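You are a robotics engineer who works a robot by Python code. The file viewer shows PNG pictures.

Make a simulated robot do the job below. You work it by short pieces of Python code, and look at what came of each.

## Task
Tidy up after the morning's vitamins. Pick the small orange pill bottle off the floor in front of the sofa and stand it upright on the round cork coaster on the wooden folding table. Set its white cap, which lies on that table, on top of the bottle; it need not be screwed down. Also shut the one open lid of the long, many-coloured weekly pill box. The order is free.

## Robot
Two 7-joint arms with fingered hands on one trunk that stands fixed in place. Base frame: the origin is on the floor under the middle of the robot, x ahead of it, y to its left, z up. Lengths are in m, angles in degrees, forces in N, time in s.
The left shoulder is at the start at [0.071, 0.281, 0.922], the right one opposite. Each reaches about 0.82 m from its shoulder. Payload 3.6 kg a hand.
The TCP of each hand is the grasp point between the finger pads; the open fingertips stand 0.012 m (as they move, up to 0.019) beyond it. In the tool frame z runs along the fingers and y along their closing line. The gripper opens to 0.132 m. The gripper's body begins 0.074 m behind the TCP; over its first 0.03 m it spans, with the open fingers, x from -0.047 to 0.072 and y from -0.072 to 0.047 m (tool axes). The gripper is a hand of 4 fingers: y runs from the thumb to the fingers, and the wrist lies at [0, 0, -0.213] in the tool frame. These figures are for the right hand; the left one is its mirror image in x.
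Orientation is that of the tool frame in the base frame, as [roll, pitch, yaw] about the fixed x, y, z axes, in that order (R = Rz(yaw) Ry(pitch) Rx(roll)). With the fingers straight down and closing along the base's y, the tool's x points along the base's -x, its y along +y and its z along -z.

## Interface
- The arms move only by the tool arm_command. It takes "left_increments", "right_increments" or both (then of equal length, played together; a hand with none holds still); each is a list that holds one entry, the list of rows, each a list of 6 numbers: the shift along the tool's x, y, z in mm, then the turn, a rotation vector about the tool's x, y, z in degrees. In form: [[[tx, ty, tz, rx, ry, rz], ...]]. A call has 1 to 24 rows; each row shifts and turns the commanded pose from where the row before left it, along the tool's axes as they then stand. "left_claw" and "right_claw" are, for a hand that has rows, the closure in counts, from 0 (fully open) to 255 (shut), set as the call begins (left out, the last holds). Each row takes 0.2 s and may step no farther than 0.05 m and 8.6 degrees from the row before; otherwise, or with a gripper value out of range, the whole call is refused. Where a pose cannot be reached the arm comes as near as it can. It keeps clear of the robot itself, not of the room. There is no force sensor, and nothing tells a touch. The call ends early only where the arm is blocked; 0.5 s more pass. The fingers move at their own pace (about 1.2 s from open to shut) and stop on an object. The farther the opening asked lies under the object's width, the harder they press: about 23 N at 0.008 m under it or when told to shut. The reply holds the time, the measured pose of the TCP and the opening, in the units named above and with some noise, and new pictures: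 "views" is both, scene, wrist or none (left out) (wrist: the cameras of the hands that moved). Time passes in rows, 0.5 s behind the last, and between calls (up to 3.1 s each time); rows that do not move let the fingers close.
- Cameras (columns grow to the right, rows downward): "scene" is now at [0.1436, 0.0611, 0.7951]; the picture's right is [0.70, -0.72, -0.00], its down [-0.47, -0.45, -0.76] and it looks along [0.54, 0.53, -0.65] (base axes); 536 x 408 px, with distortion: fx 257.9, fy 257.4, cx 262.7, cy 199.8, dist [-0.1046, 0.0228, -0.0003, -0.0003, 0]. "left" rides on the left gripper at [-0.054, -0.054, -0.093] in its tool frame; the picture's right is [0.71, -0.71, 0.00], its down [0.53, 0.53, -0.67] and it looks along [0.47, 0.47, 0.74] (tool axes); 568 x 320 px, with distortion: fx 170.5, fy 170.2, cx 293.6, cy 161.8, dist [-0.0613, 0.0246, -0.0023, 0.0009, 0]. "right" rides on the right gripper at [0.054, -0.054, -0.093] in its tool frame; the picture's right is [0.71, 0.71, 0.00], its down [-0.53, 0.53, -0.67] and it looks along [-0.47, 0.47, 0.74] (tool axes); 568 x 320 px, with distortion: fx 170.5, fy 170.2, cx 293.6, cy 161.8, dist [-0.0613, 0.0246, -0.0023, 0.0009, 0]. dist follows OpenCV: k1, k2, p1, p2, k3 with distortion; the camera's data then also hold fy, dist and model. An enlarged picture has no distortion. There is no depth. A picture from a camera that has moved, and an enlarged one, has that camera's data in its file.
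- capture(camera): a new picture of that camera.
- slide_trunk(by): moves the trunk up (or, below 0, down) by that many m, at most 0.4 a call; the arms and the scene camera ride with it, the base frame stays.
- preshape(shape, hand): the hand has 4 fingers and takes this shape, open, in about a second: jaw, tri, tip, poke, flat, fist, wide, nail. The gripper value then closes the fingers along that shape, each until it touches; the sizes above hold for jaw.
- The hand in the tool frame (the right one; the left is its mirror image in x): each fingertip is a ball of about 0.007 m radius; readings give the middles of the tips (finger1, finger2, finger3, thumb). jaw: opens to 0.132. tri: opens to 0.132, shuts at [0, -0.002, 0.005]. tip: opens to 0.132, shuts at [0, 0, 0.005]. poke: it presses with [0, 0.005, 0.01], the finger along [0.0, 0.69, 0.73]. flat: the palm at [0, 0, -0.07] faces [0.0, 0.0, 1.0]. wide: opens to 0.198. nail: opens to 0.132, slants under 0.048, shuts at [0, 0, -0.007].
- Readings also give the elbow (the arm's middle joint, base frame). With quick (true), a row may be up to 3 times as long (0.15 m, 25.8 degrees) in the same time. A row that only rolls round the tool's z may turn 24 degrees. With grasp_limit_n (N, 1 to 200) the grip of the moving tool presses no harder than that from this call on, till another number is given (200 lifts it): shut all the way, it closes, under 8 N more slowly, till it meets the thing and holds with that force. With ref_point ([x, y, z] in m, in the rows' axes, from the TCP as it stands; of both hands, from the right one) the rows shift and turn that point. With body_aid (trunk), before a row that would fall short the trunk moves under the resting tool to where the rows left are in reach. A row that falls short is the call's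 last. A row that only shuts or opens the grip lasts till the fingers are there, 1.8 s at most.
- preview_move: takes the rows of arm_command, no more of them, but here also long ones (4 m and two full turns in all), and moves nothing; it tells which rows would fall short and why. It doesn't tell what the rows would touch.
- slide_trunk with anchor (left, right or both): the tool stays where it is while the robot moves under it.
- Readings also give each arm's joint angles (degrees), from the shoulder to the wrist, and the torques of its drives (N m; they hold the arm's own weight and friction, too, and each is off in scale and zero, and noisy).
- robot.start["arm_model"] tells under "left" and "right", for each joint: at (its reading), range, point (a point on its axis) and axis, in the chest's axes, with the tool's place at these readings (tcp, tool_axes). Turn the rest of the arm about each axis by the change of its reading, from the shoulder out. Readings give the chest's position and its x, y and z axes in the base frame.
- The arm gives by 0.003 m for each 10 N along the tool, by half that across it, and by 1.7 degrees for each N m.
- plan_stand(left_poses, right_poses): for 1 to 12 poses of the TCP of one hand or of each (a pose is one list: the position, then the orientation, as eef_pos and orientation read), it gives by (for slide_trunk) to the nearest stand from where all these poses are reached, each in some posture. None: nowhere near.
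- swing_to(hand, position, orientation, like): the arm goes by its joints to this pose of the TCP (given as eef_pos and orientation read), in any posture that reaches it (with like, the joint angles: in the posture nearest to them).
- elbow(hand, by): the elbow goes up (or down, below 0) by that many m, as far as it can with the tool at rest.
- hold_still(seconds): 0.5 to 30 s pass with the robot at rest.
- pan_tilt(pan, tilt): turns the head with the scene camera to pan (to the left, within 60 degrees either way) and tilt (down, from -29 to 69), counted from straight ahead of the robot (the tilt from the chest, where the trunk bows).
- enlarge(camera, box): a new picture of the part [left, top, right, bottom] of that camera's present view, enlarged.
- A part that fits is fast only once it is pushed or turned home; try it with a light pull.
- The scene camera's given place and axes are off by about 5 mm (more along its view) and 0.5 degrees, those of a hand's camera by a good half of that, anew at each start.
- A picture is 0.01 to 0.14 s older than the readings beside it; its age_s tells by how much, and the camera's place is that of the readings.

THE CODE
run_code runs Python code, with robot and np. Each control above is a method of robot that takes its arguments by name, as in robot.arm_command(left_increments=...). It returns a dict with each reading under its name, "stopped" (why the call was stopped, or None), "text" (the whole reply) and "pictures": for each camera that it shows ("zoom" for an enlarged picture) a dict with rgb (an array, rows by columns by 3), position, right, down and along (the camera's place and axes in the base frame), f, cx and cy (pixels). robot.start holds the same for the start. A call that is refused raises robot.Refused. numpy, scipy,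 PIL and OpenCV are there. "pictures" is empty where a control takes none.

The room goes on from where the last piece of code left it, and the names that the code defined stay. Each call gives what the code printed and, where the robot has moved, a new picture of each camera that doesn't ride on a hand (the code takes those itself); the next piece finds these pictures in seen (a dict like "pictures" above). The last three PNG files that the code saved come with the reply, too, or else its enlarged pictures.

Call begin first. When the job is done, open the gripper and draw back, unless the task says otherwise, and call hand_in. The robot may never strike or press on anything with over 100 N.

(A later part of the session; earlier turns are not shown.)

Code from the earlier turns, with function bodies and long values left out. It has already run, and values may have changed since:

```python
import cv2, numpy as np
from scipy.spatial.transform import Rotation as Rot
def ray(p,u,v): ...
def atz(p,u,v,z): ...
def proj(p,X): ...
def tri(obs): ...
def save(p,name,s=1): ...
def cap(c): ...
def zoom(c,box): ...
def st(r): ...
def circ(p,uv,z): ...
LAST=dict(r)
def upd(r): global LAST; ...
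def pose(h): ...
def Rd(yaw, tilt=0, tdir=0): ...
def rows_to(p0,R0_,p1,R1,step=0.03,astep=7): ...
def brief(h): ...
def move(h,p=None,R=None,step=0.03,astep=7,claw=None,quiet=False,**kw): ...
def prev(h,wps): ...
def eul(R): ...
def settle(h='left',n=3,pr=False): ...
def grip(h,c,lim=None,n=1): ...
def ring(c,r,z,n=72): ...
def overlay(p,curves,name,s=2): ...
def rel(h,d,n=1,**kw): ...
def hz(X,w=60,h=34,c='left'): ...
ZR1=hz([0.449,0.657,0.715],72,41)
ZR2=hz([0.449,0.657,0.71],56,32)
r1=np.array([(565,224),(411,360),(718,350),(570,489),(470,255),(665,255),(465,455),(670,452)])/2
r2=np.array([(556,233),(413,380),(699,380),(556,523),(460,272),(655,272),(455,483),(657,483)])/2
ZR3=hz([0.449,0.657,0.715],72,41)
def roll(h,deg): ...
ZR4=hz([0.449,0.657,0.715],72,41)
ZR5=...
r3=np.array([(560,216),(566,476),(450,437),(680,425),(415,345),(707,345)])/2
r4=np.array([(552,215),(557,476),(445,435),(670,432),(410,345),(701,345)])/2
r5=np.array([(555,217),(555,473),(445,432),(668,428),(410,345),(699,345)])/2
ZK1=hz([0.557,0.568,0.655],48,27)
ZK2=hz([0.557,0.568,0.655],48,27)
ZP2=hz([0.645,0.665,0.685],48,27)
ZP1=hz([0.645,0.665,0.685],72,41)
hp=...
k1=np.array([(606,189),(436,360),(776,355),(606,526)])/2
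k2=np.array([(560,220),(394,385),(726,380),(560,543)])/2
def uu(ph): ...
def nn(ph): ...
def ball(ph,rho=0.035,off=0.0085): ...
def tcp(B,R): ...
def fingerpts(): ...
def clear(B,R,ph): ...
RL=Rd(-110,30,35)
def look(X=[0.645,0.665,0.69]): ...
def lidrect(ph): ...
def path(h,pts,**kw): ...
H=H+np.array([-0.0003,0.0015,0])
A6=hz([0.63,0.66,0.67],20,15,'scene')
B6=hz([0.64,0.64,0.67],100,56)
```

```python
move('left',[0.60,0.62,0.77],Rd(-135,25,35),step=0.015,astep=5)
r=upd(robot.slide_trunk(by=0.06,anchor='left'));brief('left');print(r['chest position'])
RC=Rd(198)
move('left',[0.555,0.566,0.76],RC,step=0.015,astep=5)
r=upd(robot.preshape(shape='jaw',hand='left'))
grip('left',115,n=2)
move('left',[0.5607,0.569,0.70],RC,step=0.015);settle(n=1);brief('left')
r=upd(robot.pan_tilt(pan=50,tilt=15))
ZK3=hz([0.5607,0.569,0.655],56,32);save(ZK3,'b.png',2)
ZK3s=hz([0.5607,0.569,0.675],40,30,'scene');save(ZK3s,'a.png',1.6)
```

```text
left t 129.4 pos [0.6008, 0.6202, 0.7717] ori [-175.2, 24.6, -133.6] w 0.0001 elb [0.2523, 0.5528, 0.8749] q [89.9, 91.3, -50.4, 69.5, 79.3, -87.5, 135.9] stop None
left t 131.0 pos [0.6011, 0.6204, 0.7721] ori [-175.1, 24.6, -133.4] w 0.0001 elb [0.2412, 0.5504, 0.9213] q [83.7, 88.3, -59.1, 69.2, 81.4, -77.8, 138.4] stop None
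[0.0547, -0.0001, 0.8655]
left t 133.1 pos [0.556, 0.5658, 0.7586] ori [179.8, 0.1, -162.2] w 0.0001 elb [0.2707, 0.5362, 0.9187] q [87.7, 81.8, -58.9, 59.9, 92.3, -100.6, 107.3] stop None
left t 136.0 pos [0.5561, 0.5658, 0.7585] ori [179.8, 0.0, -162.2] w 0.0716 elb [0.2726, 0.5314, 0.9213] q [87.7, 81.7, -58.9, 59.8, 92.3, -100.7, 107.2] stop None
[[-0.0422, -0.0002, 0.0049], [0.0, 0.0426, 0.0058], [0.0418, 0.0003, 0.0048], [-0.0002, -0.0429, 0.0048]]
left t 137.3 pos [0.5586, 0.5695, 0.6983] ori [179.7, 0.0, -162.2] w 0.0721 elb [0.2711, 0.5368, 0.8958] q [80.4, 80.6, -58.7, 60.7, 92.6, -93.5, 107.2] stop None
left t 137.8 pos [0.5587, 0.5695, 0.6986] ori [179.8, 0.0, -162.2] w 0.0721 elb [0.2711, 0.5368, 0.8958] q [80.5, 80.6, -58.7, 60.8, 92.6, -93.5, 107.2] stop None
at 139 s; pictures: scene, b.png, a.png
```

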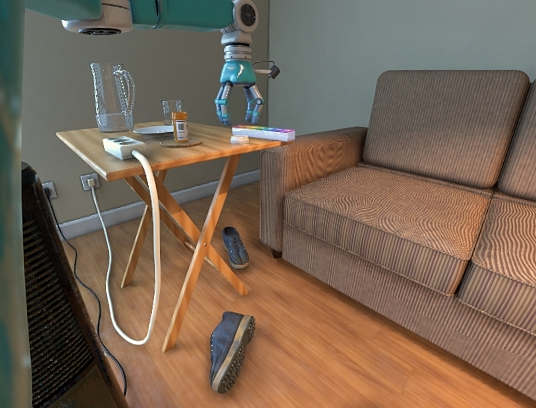

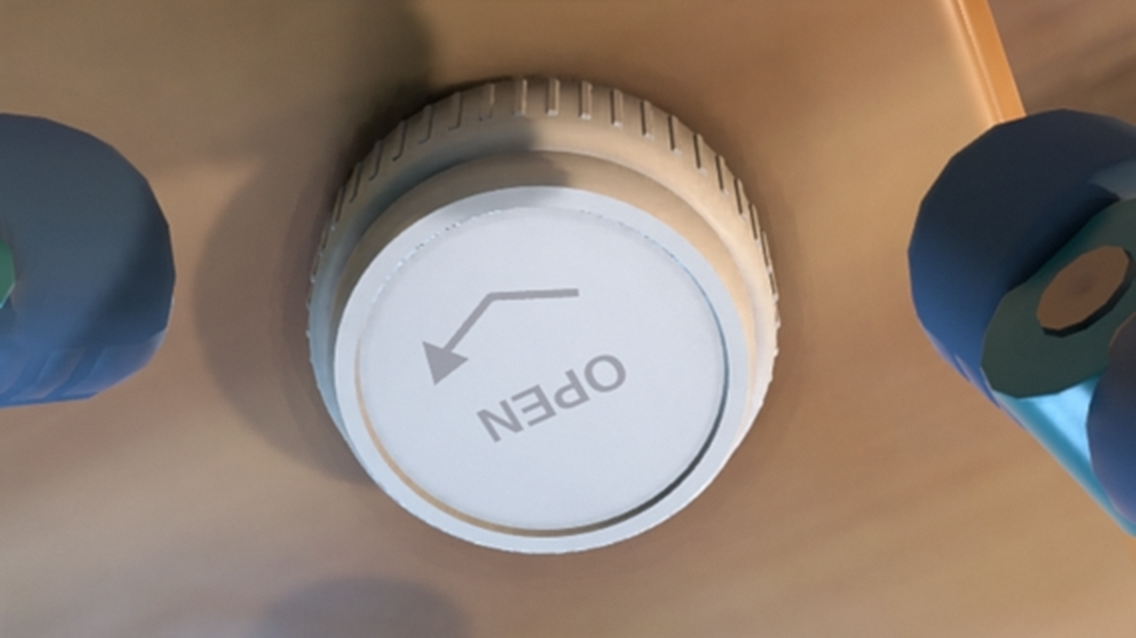

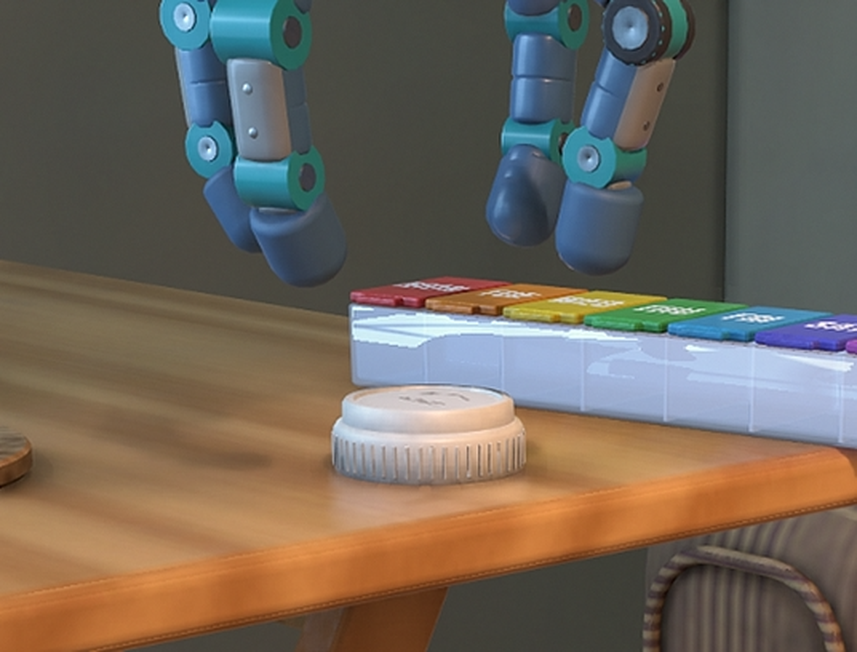

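```python
from scipy.optimize import least_squares
k3=np.array([(541,207),(355,372),(729,372),(542,537)])/2
def corr(p,x):
    q=dict(p);M=np.c_[p['right'],p['down'],p['along']]
    q['position']=np.array(p['position'])+M@x[:3];M2=M@Rot.from_rotvec(x[3:6]).as_matrix()
    q['right'],q['down'],q['along']=M2[:,0],M2[:,1],M2[:,2];return q
rimobs=[(ZR1,r1),(ZR2,r2),(ZR3,r3),(ZR4,r4),(ZR5,r5)];capobs=[(ZK1,k1),(ZK2,k2),(ZK3,k3)]
ptobs=[[(ZK1,699/2,333/2),(ZK2,593/2,474/2),(ZK3,435/2,384/2)],[(ZK1,672/2,429/2),(ZK2,499/2,452/2),(ZK3,491/2,297/2)],[(ZK1,600/2,455/2),(ZK2,468/2,386/2),(ZK3,578/2,292/2)]]
ptobs+=[[(ZP1,a[0]/2,a[1]/2),(ZP2,b[0]/2,b[1]/2)] for a,b in hp.values()]
def res(x):
    o=[]
    for obs,c in ((rimobs,x[6:10]),(capobs,x[10:14])):
        for p,uv in obs:
            q=corr(p,x)
            for u_,v_ in uv:o.append((np.linalg.norm(atz(q,u_,v_,c[2])[:2]-c[:2])-c[3])/0.0004)
    for ob in ptobs:
        X,e=tri([(corr(p,x),u_,v_) for p,u_,v_ in ob]);o+=[k/0.0004 for k in e]
    return np.r_[o,x[:3]/0.002,x[3:6]/0.005]
x0=np.r_[np.zeros(6),0.4485,0.657,0.721,0.017,0.5607,0.569,0.66,0.0167]
sol=least_squares(res,x0,x_scale=0.001);XC=sol.x;print(XC[:3],np.degrees(XC[3:6]),'rim',XC[6:10],'cap',XC[10:14],np.sqrt(np.mean(sol.fun**2)))
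print(np.sqrt(np.diag(np.linalg.inv(sol.jac.T@sol.jac))))
c=XC[10:12];overlay(corr(ZK3,XC),[ring(c,XC[13],XC[12]),ring(c,0.0222,0.6445),ring(c,0.0222,0.654)],'b.png')
```

```text
[ 0.0016 -0.0011 -0.0017] [-0.3534 -0.0192 -0.1927] rim [0.4485 0.6571 0.7215 0.0167] cap [0.5599 0.5704 0.6615 0.0167] 1.0691408066881374
[0.0005 0.0015 0.0016 0.0026 0.0036 0.0039 0.0001 0.0001 0.0022 0.0002
 0.0002 0.0002 0.0023 0.0002]
at 139 s; pictures: b.png
```

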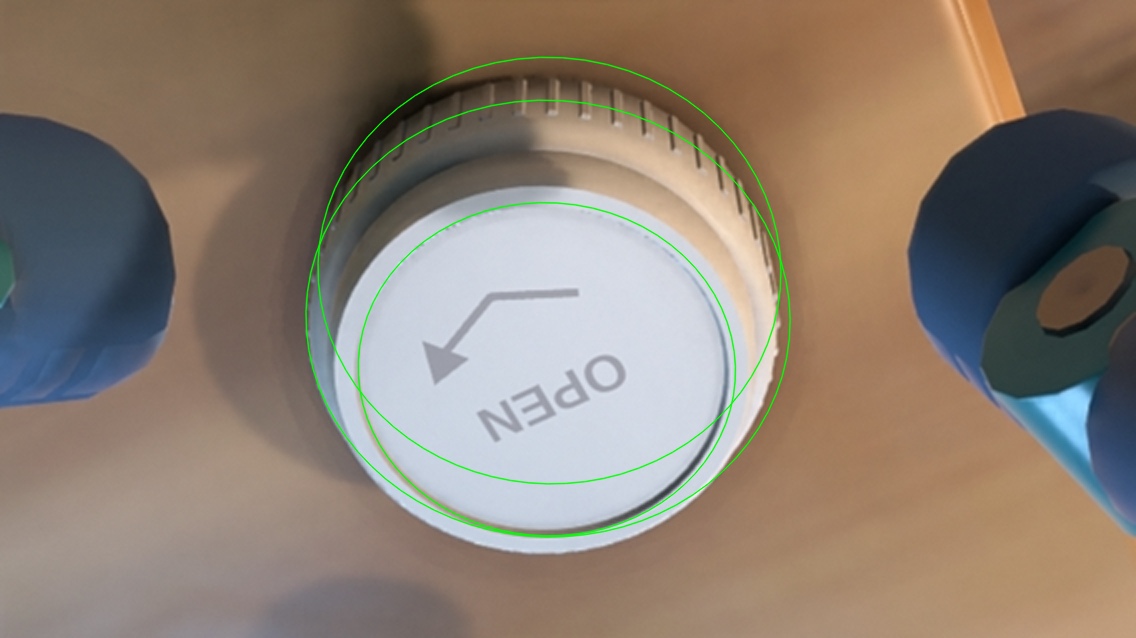

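```python
def fine(h,p,R,tol=0.0008,it=4,gain=0.7):
    for i in range(it):
        p0,R0_=pose(h);e=np.array(p)-p0
        if np.linalg.norm(e)<tol:break
        t=R0_.inv().apply(e*gain)*1000;rv=np.degrees((R0_.inv()*R).as_rotvec())*0.5
        upd(robot.arm_command(**{h+'_increments':[[[float(x) for x in np.r_[t,rv]/2]]*2+[[0]*6]]}))
    brief(h)
move('left',[0.560,0.5703,0.672],RC,step=0.007,claw=130)
fine('left',[0.560,0.5703,0.662],RC)
ZK4=hz([0.5607,0.569,0.655],72,41);save(ZK4,'b.png',1.6)
ZK4s=hz([0.5607,0.569,0.66],30,22,'scene');save(ZK4s,'a.png',1.8)
print(LAST['left_joint torques'])
```

```text
left t 139.9 pos [0.5601, 0.5711, 0.6725] ori [-179.8, -0.4, -161.8] w 0.063 elb [0.2733, 0.5385, 0.8865] q [77.7, 79.4, -58.6, 60.0, 92.8, -90.7, 107.0] stop None
left t 143.0 pos [0.5603, 0.5694, 0.6632] ori [-179.6, -0.1, -162.2] w 0.0633 elb [0.2717, 0.5371, 0.8785] q [76.3, 79.2, -58.4, 60.4, 92.8, -89.4, 106.9] stop None
[10.57, 9.27, 5.92, -0.02, -0.01, 0.12, 0.0]
at 143 s; pictures: scene, b.png, a.png
```

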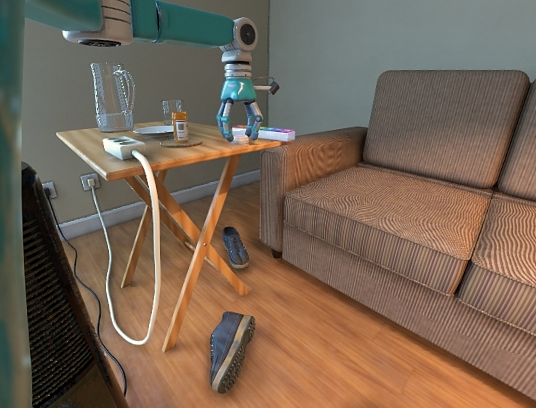

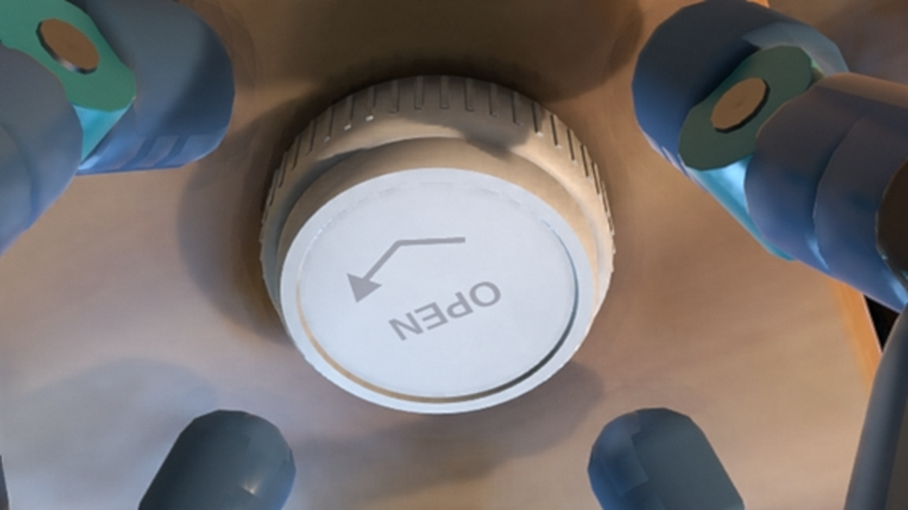

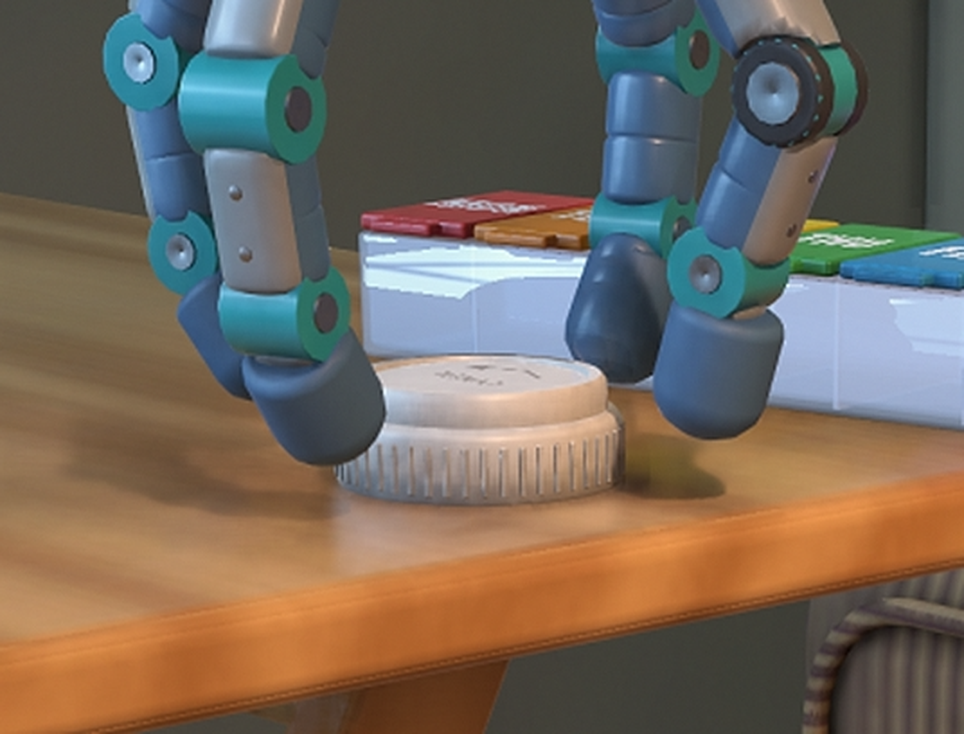

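```python
rel('left',[0,0.0005,-0.006],n=4);settle(n=1);brief('left');print(LAST['left_joint torques'])
ZK4s=hz([0.5607,0.569,0.66],30,22,'scene');save(ZK4s,'a.png',1.8)
```

```text
left t 144.3 pos [0.5604, 0.5707, 0.6569] ori [-179.8, -0.2, -162.2] w 0.0633 elb [0.2706, 0.5365, 0.876] q [76.5, 79.0, -60.4, 59.9, 93.7, -88.0, 106.5] stop None
left t 144.8 pos [0.5605, 0.5707, 0.6571] ori [-179.8, -0.1, -162.2] w 0.0633 elb [0.2742, 0.5378, 0.8853] q [76.5, 79.0, -60.4, 59.9, 93.7, -88.0, 106.6] stop None
[11.47, 9.02, 6.08, -0.26, 0.05, 0.04, -0.05]
at 145 s; pictures: scene, a.png
```

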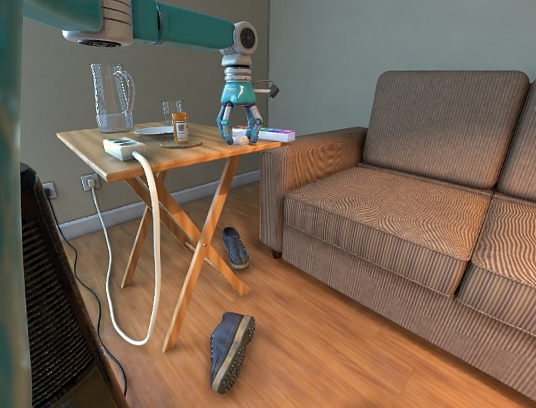

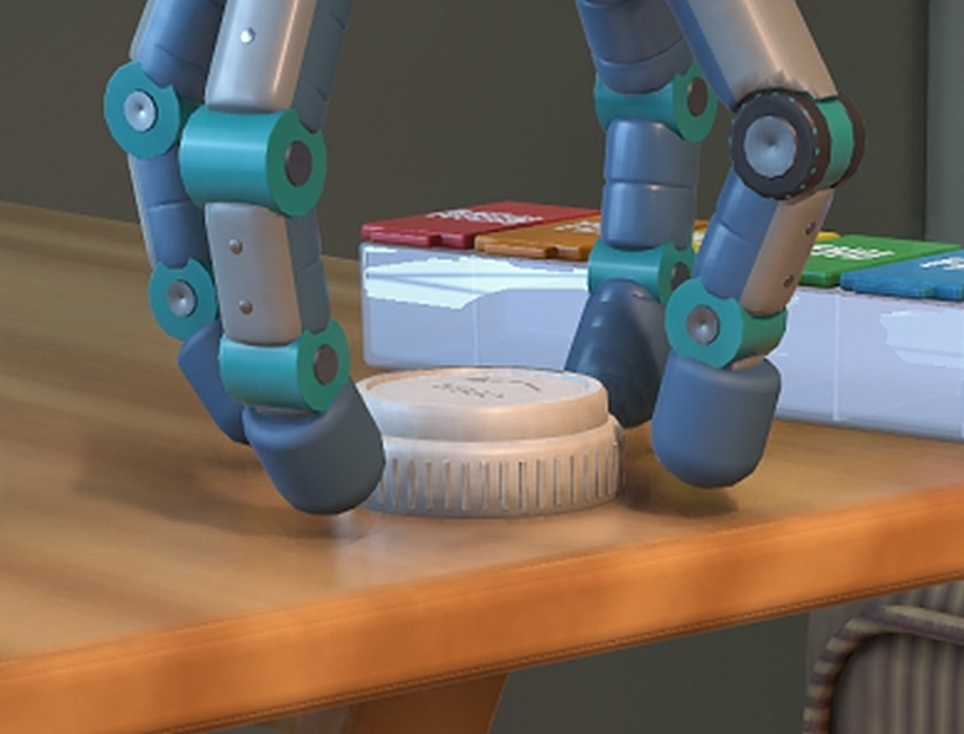

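```python
rel('left',[0,0,-0.0022],n=2);settle(n=1);brief('left');print(LAST['left_joint torques'])
grip('left',255,5,n=8);print(LAST['left_joint torques'])
ZK5s=hz([0.5607,0.569,0.66],30,22,'scene');save(ZK5s,'a.png',1.8)
ZK5=hz([0.5607,0.569,0.655],72,41);save(ZK5,'b.png',2)
```

```text
left t 145.4 pos [0.5603, 0.5722, 0.6555] ori [-179.6, 0.0, -162.2] w 0.0633 elb [0.272, 0.5358, 0.8776] q [76.3, 78.9, -60.4, 59.9, 93.7, -87.7, 106.5] stop None
left t 145.9 pos [0.5601, 0.5723, 0.6555] ori [-179.6, -0.1, -162.2] w 0.0633 elb [0.272, 0.5358, 0.8776] q [76.2, 78.9, -60.4, 59.9, 93.7, -87.7, 106.5] stop None
[10.98, 9.18, 6.32, -0.46, 0.08, 0.06, -0.05]
left t 148.5 pos [0.5601, 0.5723, 0.6555] ori [-179.6, -0.1, -162.2] w 0.0358 elb [0.272, 0.5358, 0.8776] q [76.2, 78.9, -60.4, 59.9, 93.7, -87.7, 106.5] stop None
[[-0.0264, 0.0, 0.0053], [0.0002, 0.0287, 0.0055], [0.0262, 0.0, 0.0056], [-0.0006, -0.023, 0.0062]]
[11.19, 8.88, 6.15, -0.34, 0.02, 0.05, -0.06]
at 149 s; pictures: scene, a.png, b.png
```

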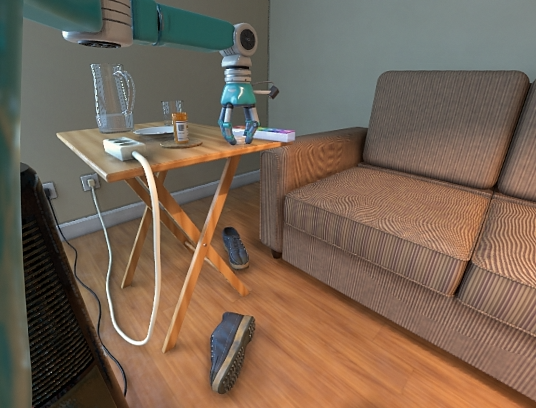

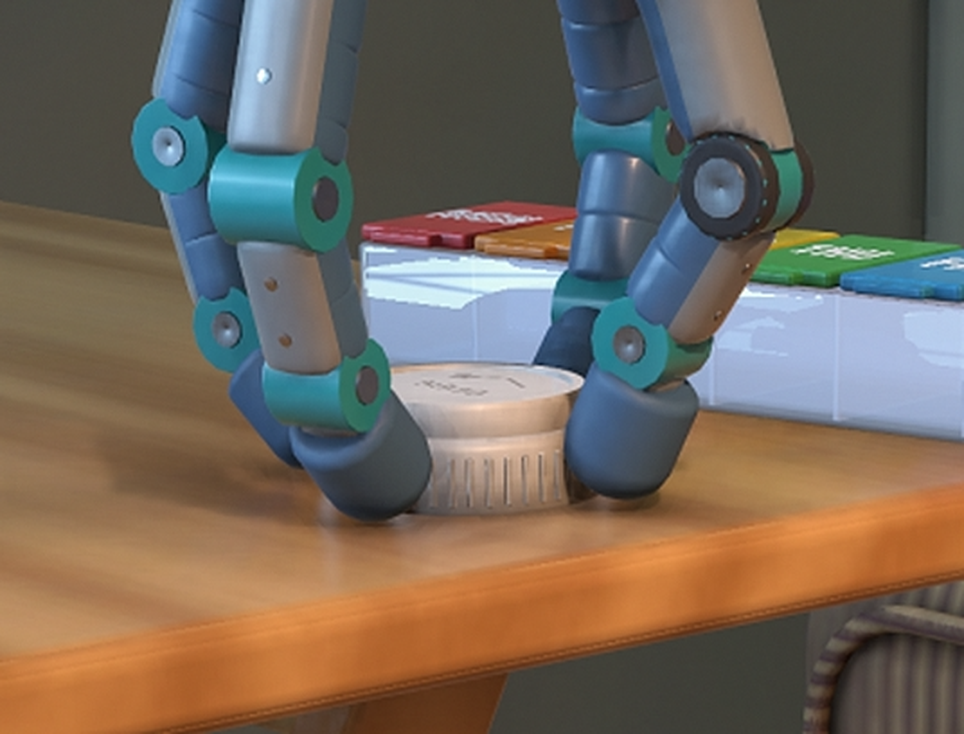

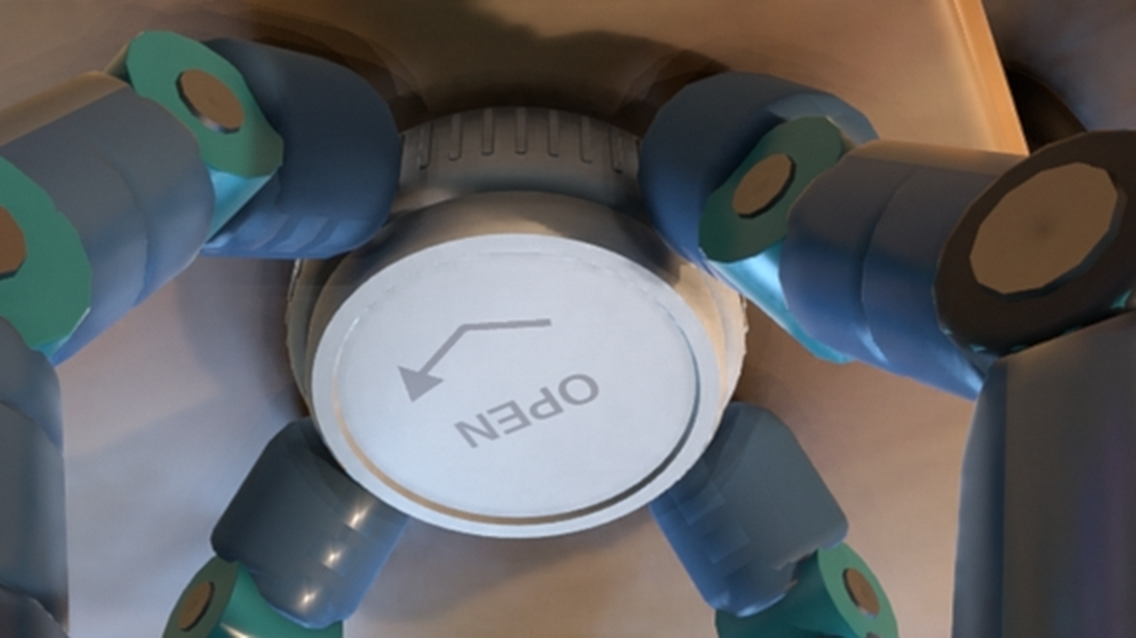

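```python
rel('left',[0,0,0.016],n=4)
move('left',[0.556,0.572,0.745],RC,step=0.012);settle(n=1);brief('left');print(LAST['left_fingertips'])
p,R=pose('left')
ZK6s=hz(p,30,22,'scene');save(ZK6s,'a.png',1.8)
ZK6=hz(p,72,41);save(ZK6,'b.png',2);PK6=(p,R)
```

```text
left t 149.8 pos [0.5604, 0.5712, 0.6714] ori [-179.6, -0.1, -162.2] w 0.0358 elb [0.2781, 0.5367, 0.8844] q [77.8, 79.3, -59.9, 59.6, 93.4, -89.8, 106.3] stop None
left t 151.6 pos [0.5546, 0.5737, 0.7441] ori [179.9, -0.3, -161.7] w 0.0361 elb [0.2713, 0.5337, 0.9114] q [85.3, 81.1, -57.8, 58.3, 91.8, -99.6, 106.2] stop None
left t 152.1 pos [0.5553, 0.5728, 0.7449] ori [179.9, -0.3, -161.8] w 0.0353 elb [0.2713, 0.5337, 0.9114] q [85.2, 81.1, -57.8, 58.5, 91.9, -99.5, 106.3] stop None
[[-0.0264, 0.0, 0.0053], [0.0, 0.0282, 0.0058], [0.0262, 0.0, 0.0056], [-0.0006, -0.023, 0.0062]]
at 152 s; pictures: scene, a.png, b.png
```

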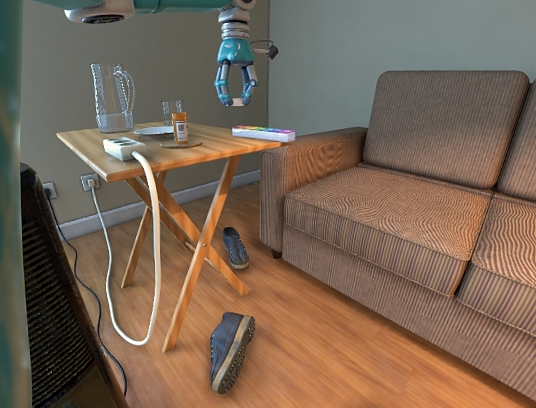

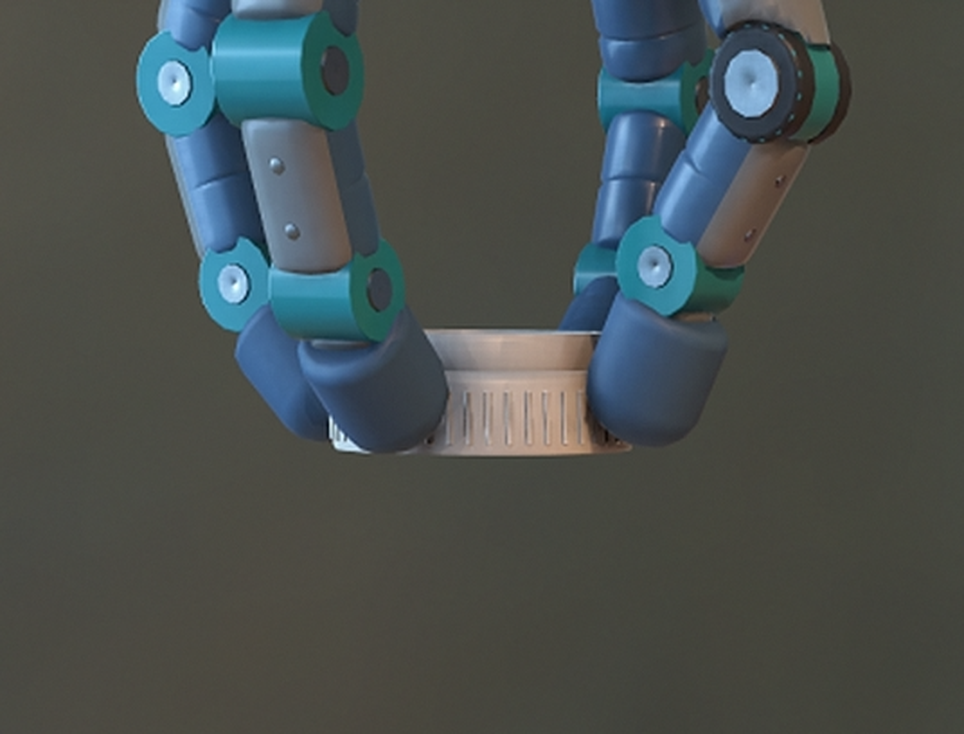

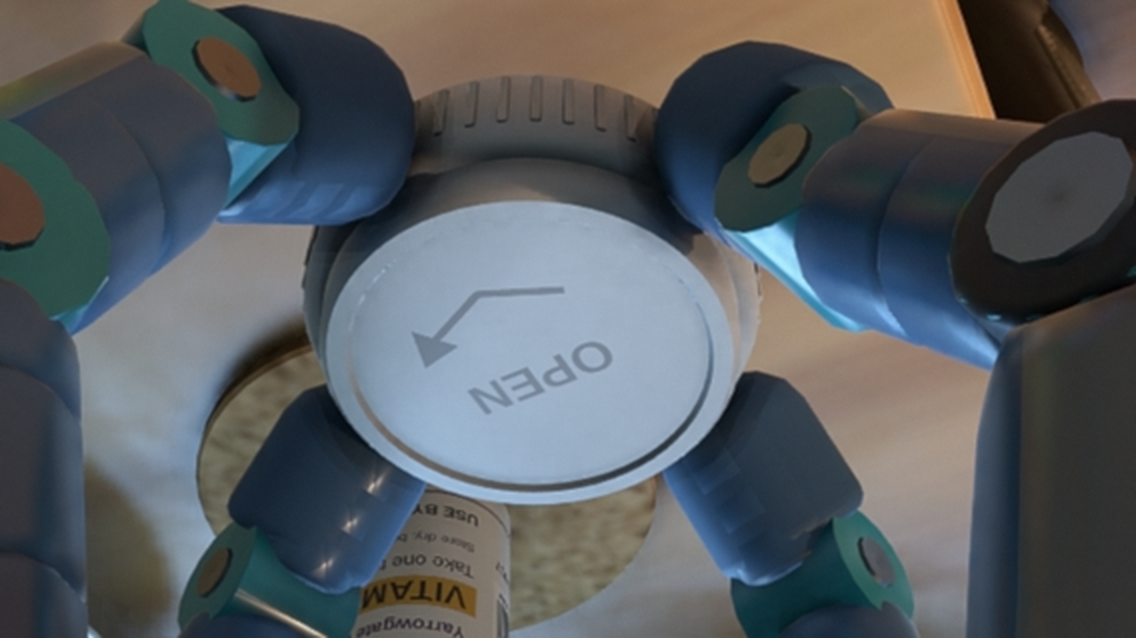

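```python
k6=np.array([(530,220),(347,350),(715,350),(533,490)])/2
q=corr(ZK6,XC);p,R=PK6
for dz in (0.002,0.004,0.006):
    c,r_,e=circ(q,k6,p[2]+dz);print(dz,R.inv().apply(np.r_[c,p[2]+dz]-p),r_)
OFF=np.array([-0.0002,0.0026,0])
RIM=np.array([0.4485,0.6571,0.7215])
def tgt(z): 
    t=RIM-RC.apply(OFF);t[2]=z;return t
move('left',[0.552,0.575,0.755],RC,step=0.012)
move('left',tgt(0.755),RC,step=0.012)
move('left',tgt(0.744),RC,step=0.005)
fine('left',tgt(0.743),RC,tol=0.0006);print(tgt(0.743))
def look2():
    a=hz([0.4455,0.654,0.725],24,18,'scene');save(a,'a.png',2)
    b=hz([0.4485,0.657,0.715],72,41);save(b,'b.png',2);return a,b
A7,B7=look2()
```

```text
0.002 [ 0.0012  0.0042 -0.002 ] 0.01716481351421123
0.004 [-0.      0.0028 -0.004 ] 0.01678598431477646
0.006 [-0.0013  0.0015 -0.006 ] 0.016407155115335633
left t 152.8 pos [0.5537, 0.5744, 0.7543] ori [-180.0, 0.3, -162.3] w 0.0353 elb [0.2714, 0.5345, 0.916] q [85.6, 82.1, -57.3, 59.1, 91.9, -100.0, 105.7] stop None
left t 155.6 pos [0.4477, 0.653, 0.7543] ori [179.9, -0.4, -161.8] w 0.0351 elb [0.1727, 0.5731, 0.942] q [71.1, 101.9, -55.2, 70.0, 103.0, -94.3, 97.5] stop None
left t 156.7 pos [0.4484, 0.6565, 0.7442] ori [-179.8, 0.4, -161.9] w 0.0349 elb [0.1702, 0.5721, 0.9434] q [69.4, 102.2, -55.6, 70.6, 103.9, -91.6, 97.4] stop None
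left t 158.9 pos [0.4496, 0.6546, 0.7431] ori [179.8, 0.1, -162.1] w 0.0351 elb [0.17, 0.5758, 0.9402] q [69.5, 101.9, -55.5, 70.9, 103.4, -91.8, 97.6] stop None
[0.4491 0.6546 0.743 ]
at 159 s; pictures: scene, a.png, b.png
```

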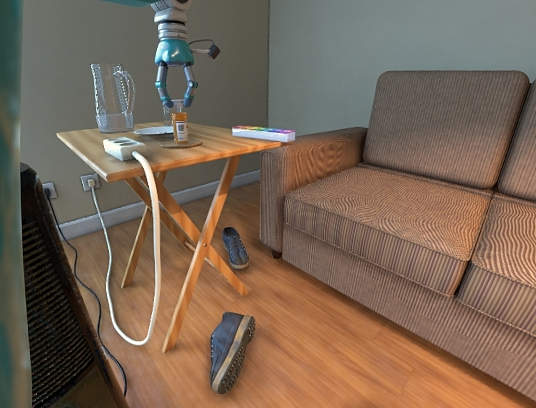

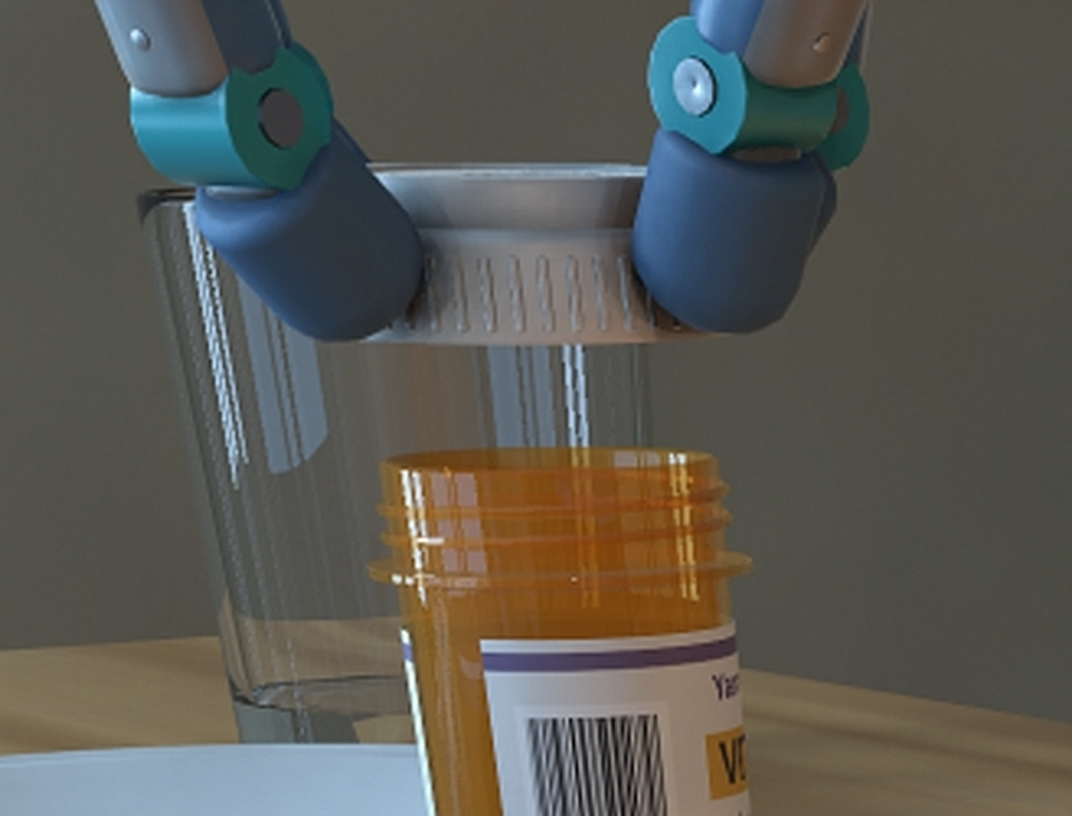

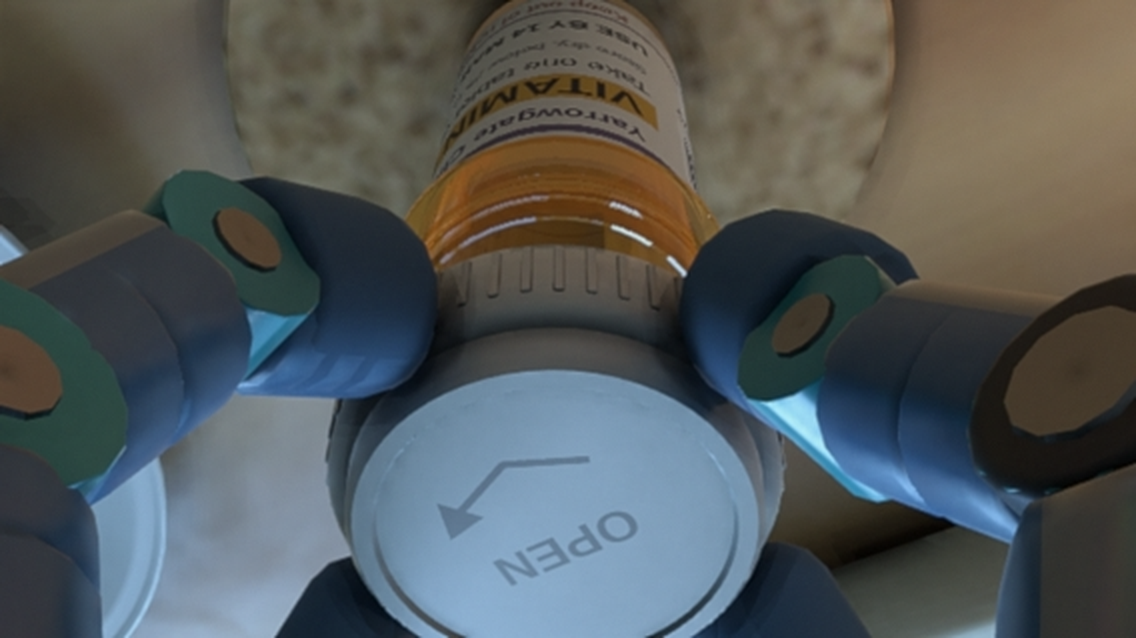

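```python
def ov(B,name):
    p,R=pose('left');c=p+R.apply(OFF);q=corr(B,XC)
    overlay(q,[ring(RIM,0.0203,RIM[2]-0.0115),ring(RIM,0.0163,RIM[2]-0.069),ring(c,0.0167,p[2]+0.0042),ring(c,0.0215,p[2]-0.0115)],name)
    print('cap-rim',c-RIM)
ov(B7,'b.png')
```

```text
cap-rim [0.0005 0.     0.0216]
at 159 s; pictures: b.png
```

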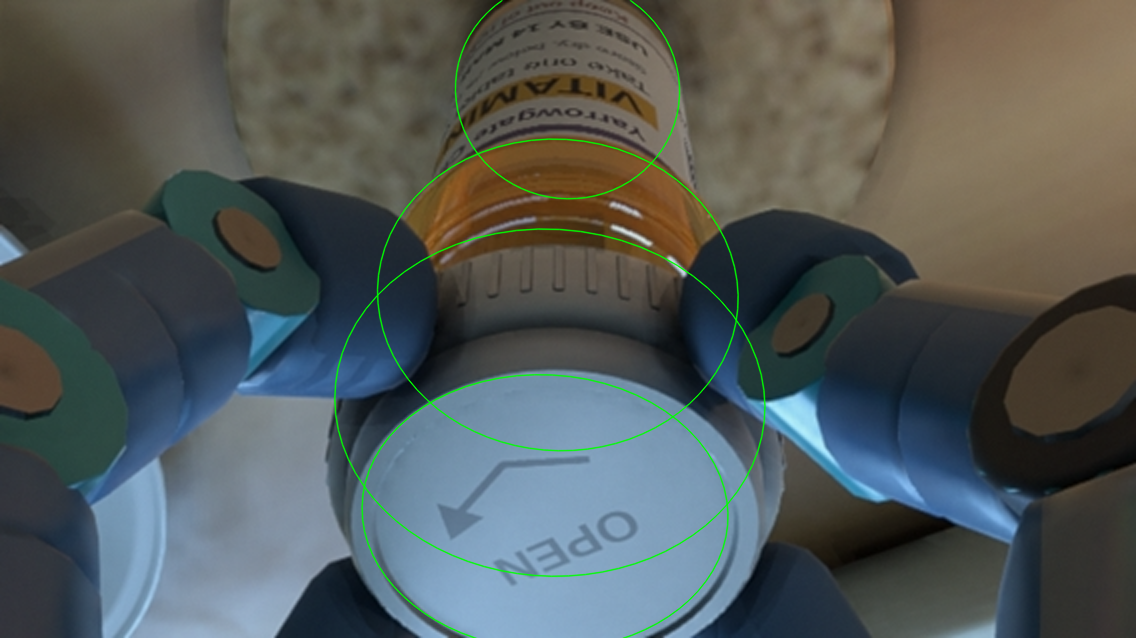

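```python
rel('left',[-0.0002,0,-0.010],n=6);settle(n=1);brief('left');print(LAST['left_joint torques'])
A8,B8=look2();ov(B8,'b.png')
```

```text
left t 160.6 pos [0.4496, 0.6529, 0.7321] ori [179.8, 0.1, -162.1] w 0.0351 elb [0.1714, 0.5743, 0.9393] q [68.1, 101.9, -56.0, 71.7, 103.9, -90.0, 97.9] stop None
left t 161.1 pos [0.4496, 0.6529, 0.7323] ori [179.8, 0.1, -162.1] w 0.0352 elb [0.1687, 0.5765, 0.9398] q [68.1, 102.0, -56.0, 71.7, 103.9, -90.0, 97.9] stop None
[7.26, 10.25, 6.47, -1.3, 0.04, 0.05, -0.06]
cap-rim [ 0.0005 -0.0017  0.0108]
at 161 s; pictures: scene, a.png, b.png
```

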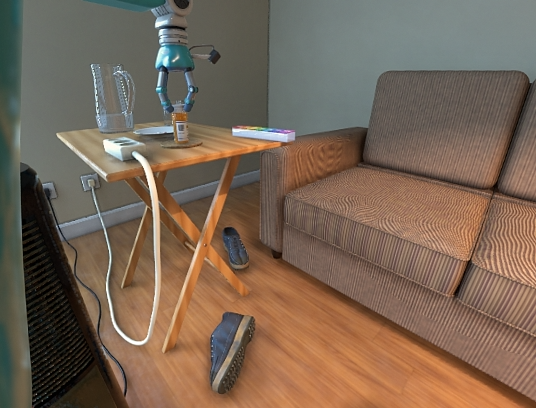

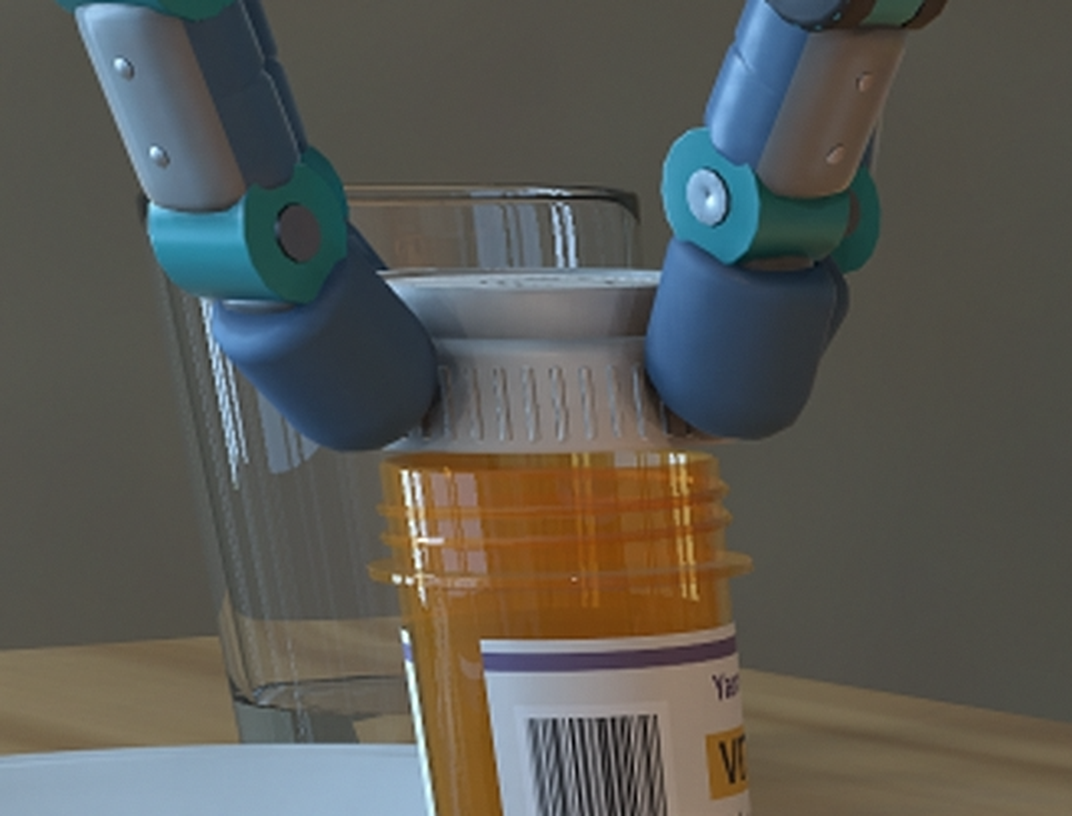

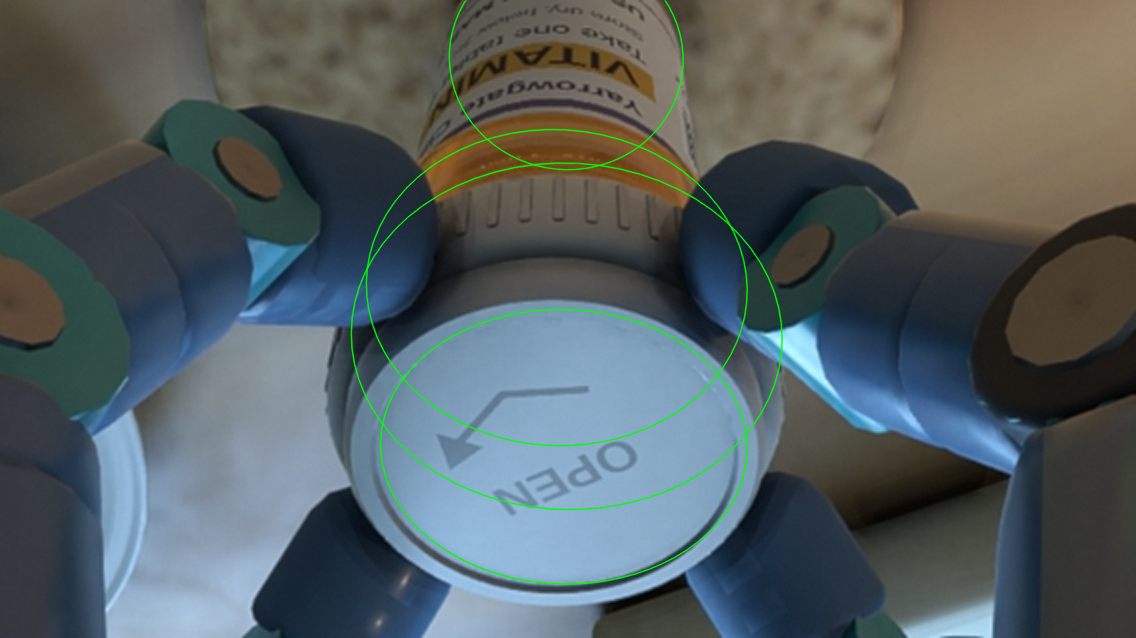

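```python
def lateral(B,capl,capr,capy,bl,br,by,zb):
    q=corr(B,XC);p,R=pose('left');e=np.array(q['right'])
    c=(atz(q,capl/2,capy/2,p[2]+0.0042)+atz(q,capr/2,capy/2,p[2]+0.0042))/2
    # bottle axis: bisect tangent planes
    o,a=ray(q,bl/2,by/2);o,b=ray(q,br/2,by/2);m=a+b;m/=np.linalg.norm(m)
    hv=m[:2]/np.linalg.norm(m[:2]);n=np.array([-hv[1],hv[0]]);n*=np.sign(n@e[:2])
    return (c[:2]-o[:2])@n,n
print(lateral(B8,372,740,445,425,697,140,0))
print(lateral(B7,372,740,515,438,696,170,0))
save(B8,'b.png',2)
# scene: cap (from finger contacts) against the bottle's axis
def slat(A,cu,cv,bu,bv):
    o,a=ray(A,cu/2,cv/2);o,b=ray(A,bu/2,bv/2);return (np.arctan2(a[1],a[0])-np.arctan2(b[1],b[0]))*0.67
print(slat(A8,543,375,561,568),slat(A7,529,265,561,568))
```

```text
(np.float64(0.0006193813777370062), array([-0.4998, -0.8662]))
(np.float64(0.00024149484796863555), array([-0.4979, -0.8673]))
-0.0006189319575255991 -0.0005686556113528773
at 161 s; pictures: b.png
```

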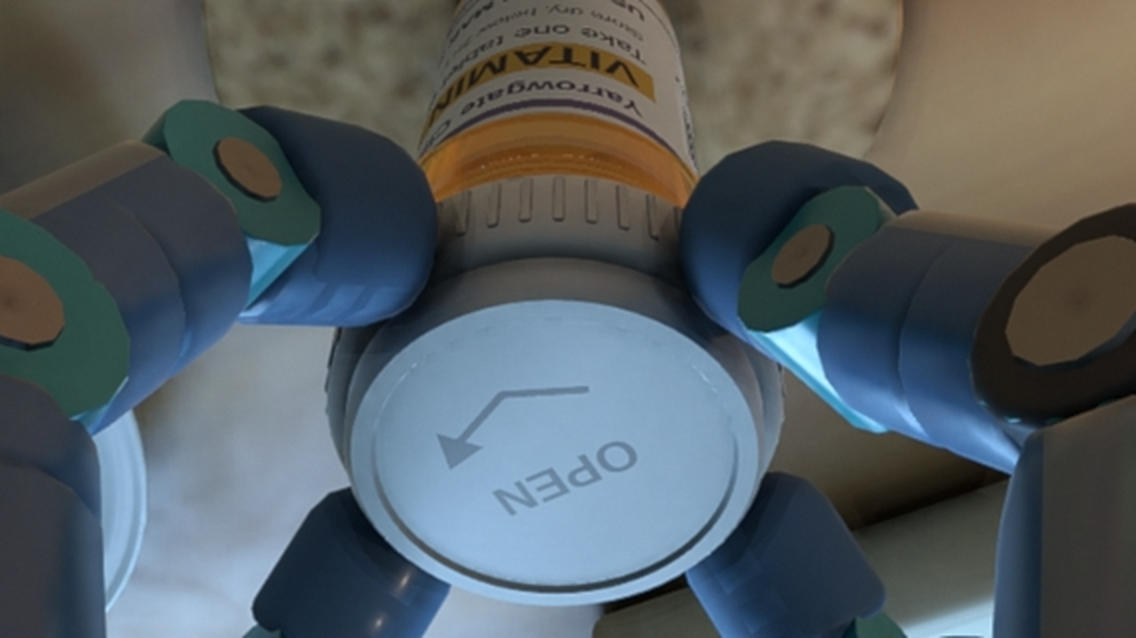

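```python
rel('left',[-0.0002,0.0007,0],n=1)
rel('left',[0,0,-0.004],n=4);print(LAST['left_joint torques'],LAST['left_fingertips'])
A9,B9=look2()
```

```text
left t 161.8 pos [0.4487, 0.655, 0.7323] ori [179.8, 0.1, -162.1] w 0.035 elb [0.1687, 0.5765, 0.9398] q [68.1, 102.0, -56.0, 71.5, 103.9, -90.0, 97.6] stop None
left t 163.1 pos [0.4486, 0.6557, 0.7287] ori [179.8, 0.1, -162.1] w 0.0362 elb [0.1693, 0.5753, 0.9371] q [67.7, 102.0, -56.1, 71.6, 104.1, -89.4, 97.7] stop None
[6.95, 9.39, 6.32, -1.31, -0.04, 0.03, -0.07] [[-0.0264, 0.0, 0.0053], [0.0001, 0.0276, 0.0045], [0.0262, 0.0, 0.0056], [0.0006, -0.0235, 0.006]]
at 163 s; pictures: scene, a.png, b.png
```

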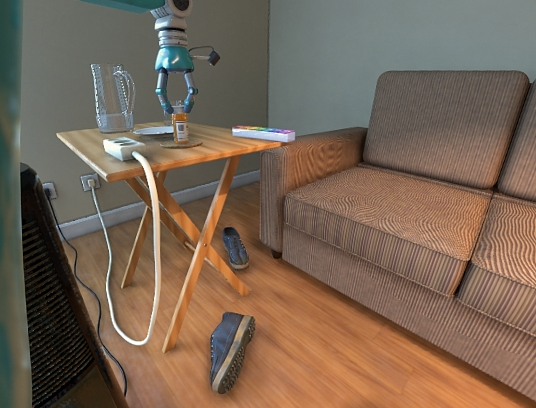

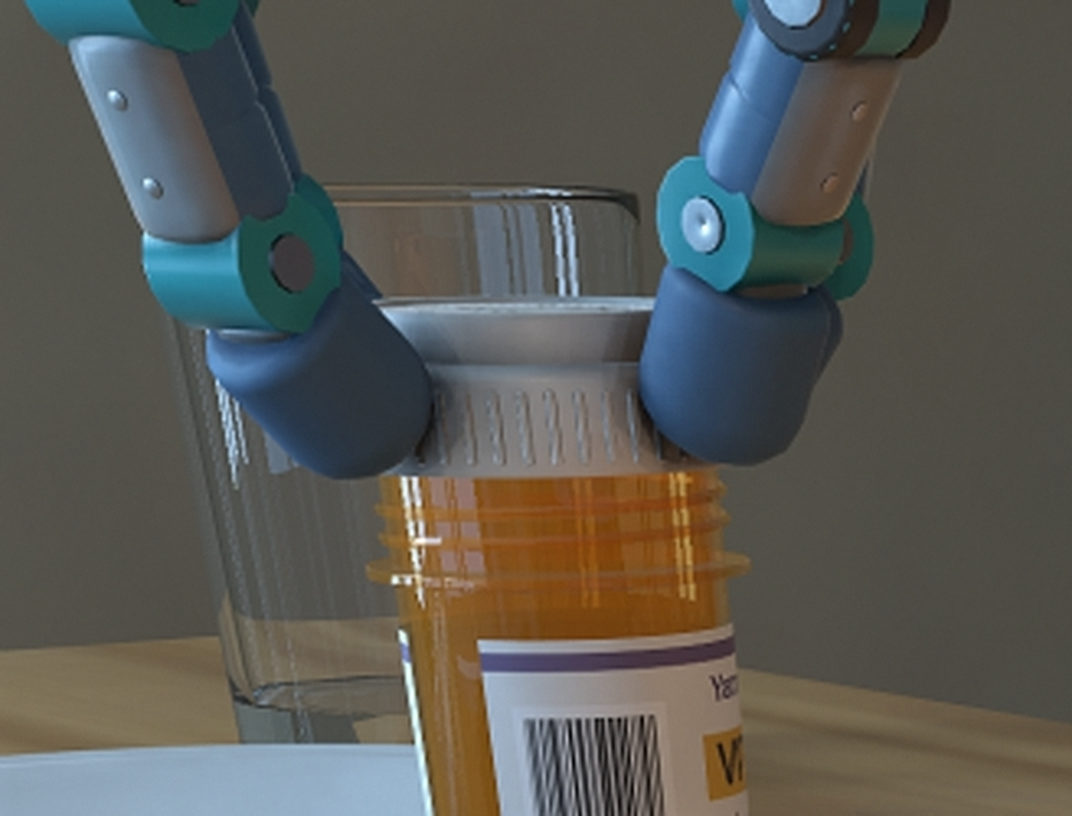

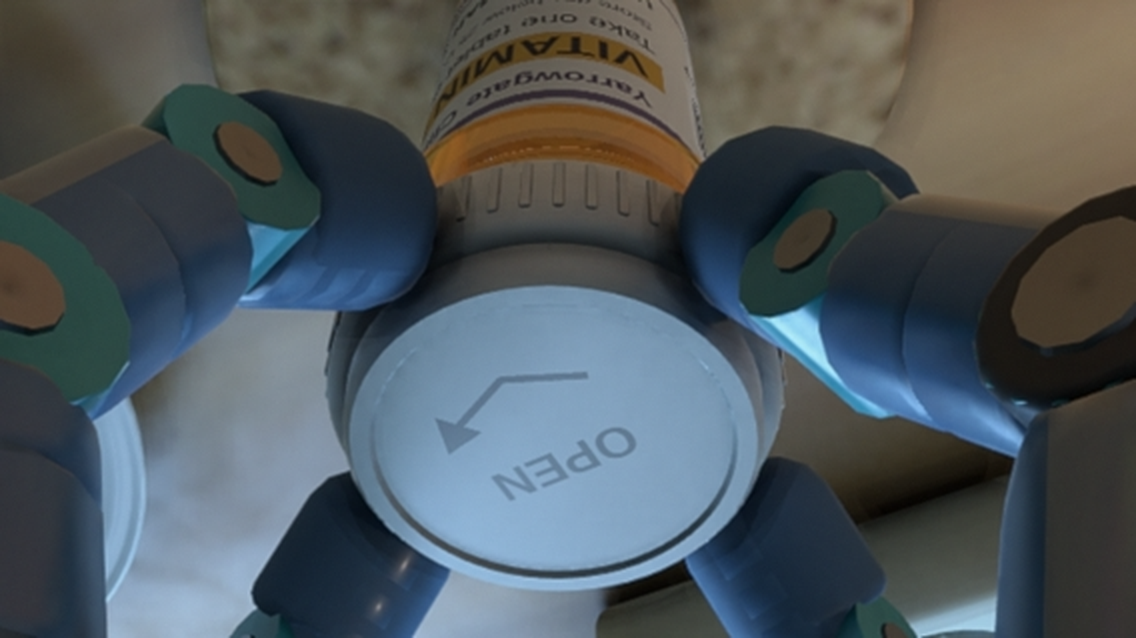

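```python
rel('left',[0,0,-0.0015],n=3);print(LAST['left_joint torques'],LAST['left_fingertips'])
A10,B10=look2()
```

```text
left t 164.2 pos [0.448, 0.6551, 0.7285] ori [179.9, 0.2, -162.1] w 0.0366 elb [0.1726, 0.574, 0.9371] q [67.6, 101.8, -56.1, 71.4, 104.1, -89.3, 97.5] stop None
[6.05, 9.2, 5.56, -1.14, -0.02, 0.1, -0.07] [[-0.0264, 0.0, 0.0053], [0.0001, 0.0276, 0.0045], [0.0262, 0.0, 0.0056], [0.0006, -0.0235, 0.006]]
at 164 s; pictures: scene, a.png, b.png
```

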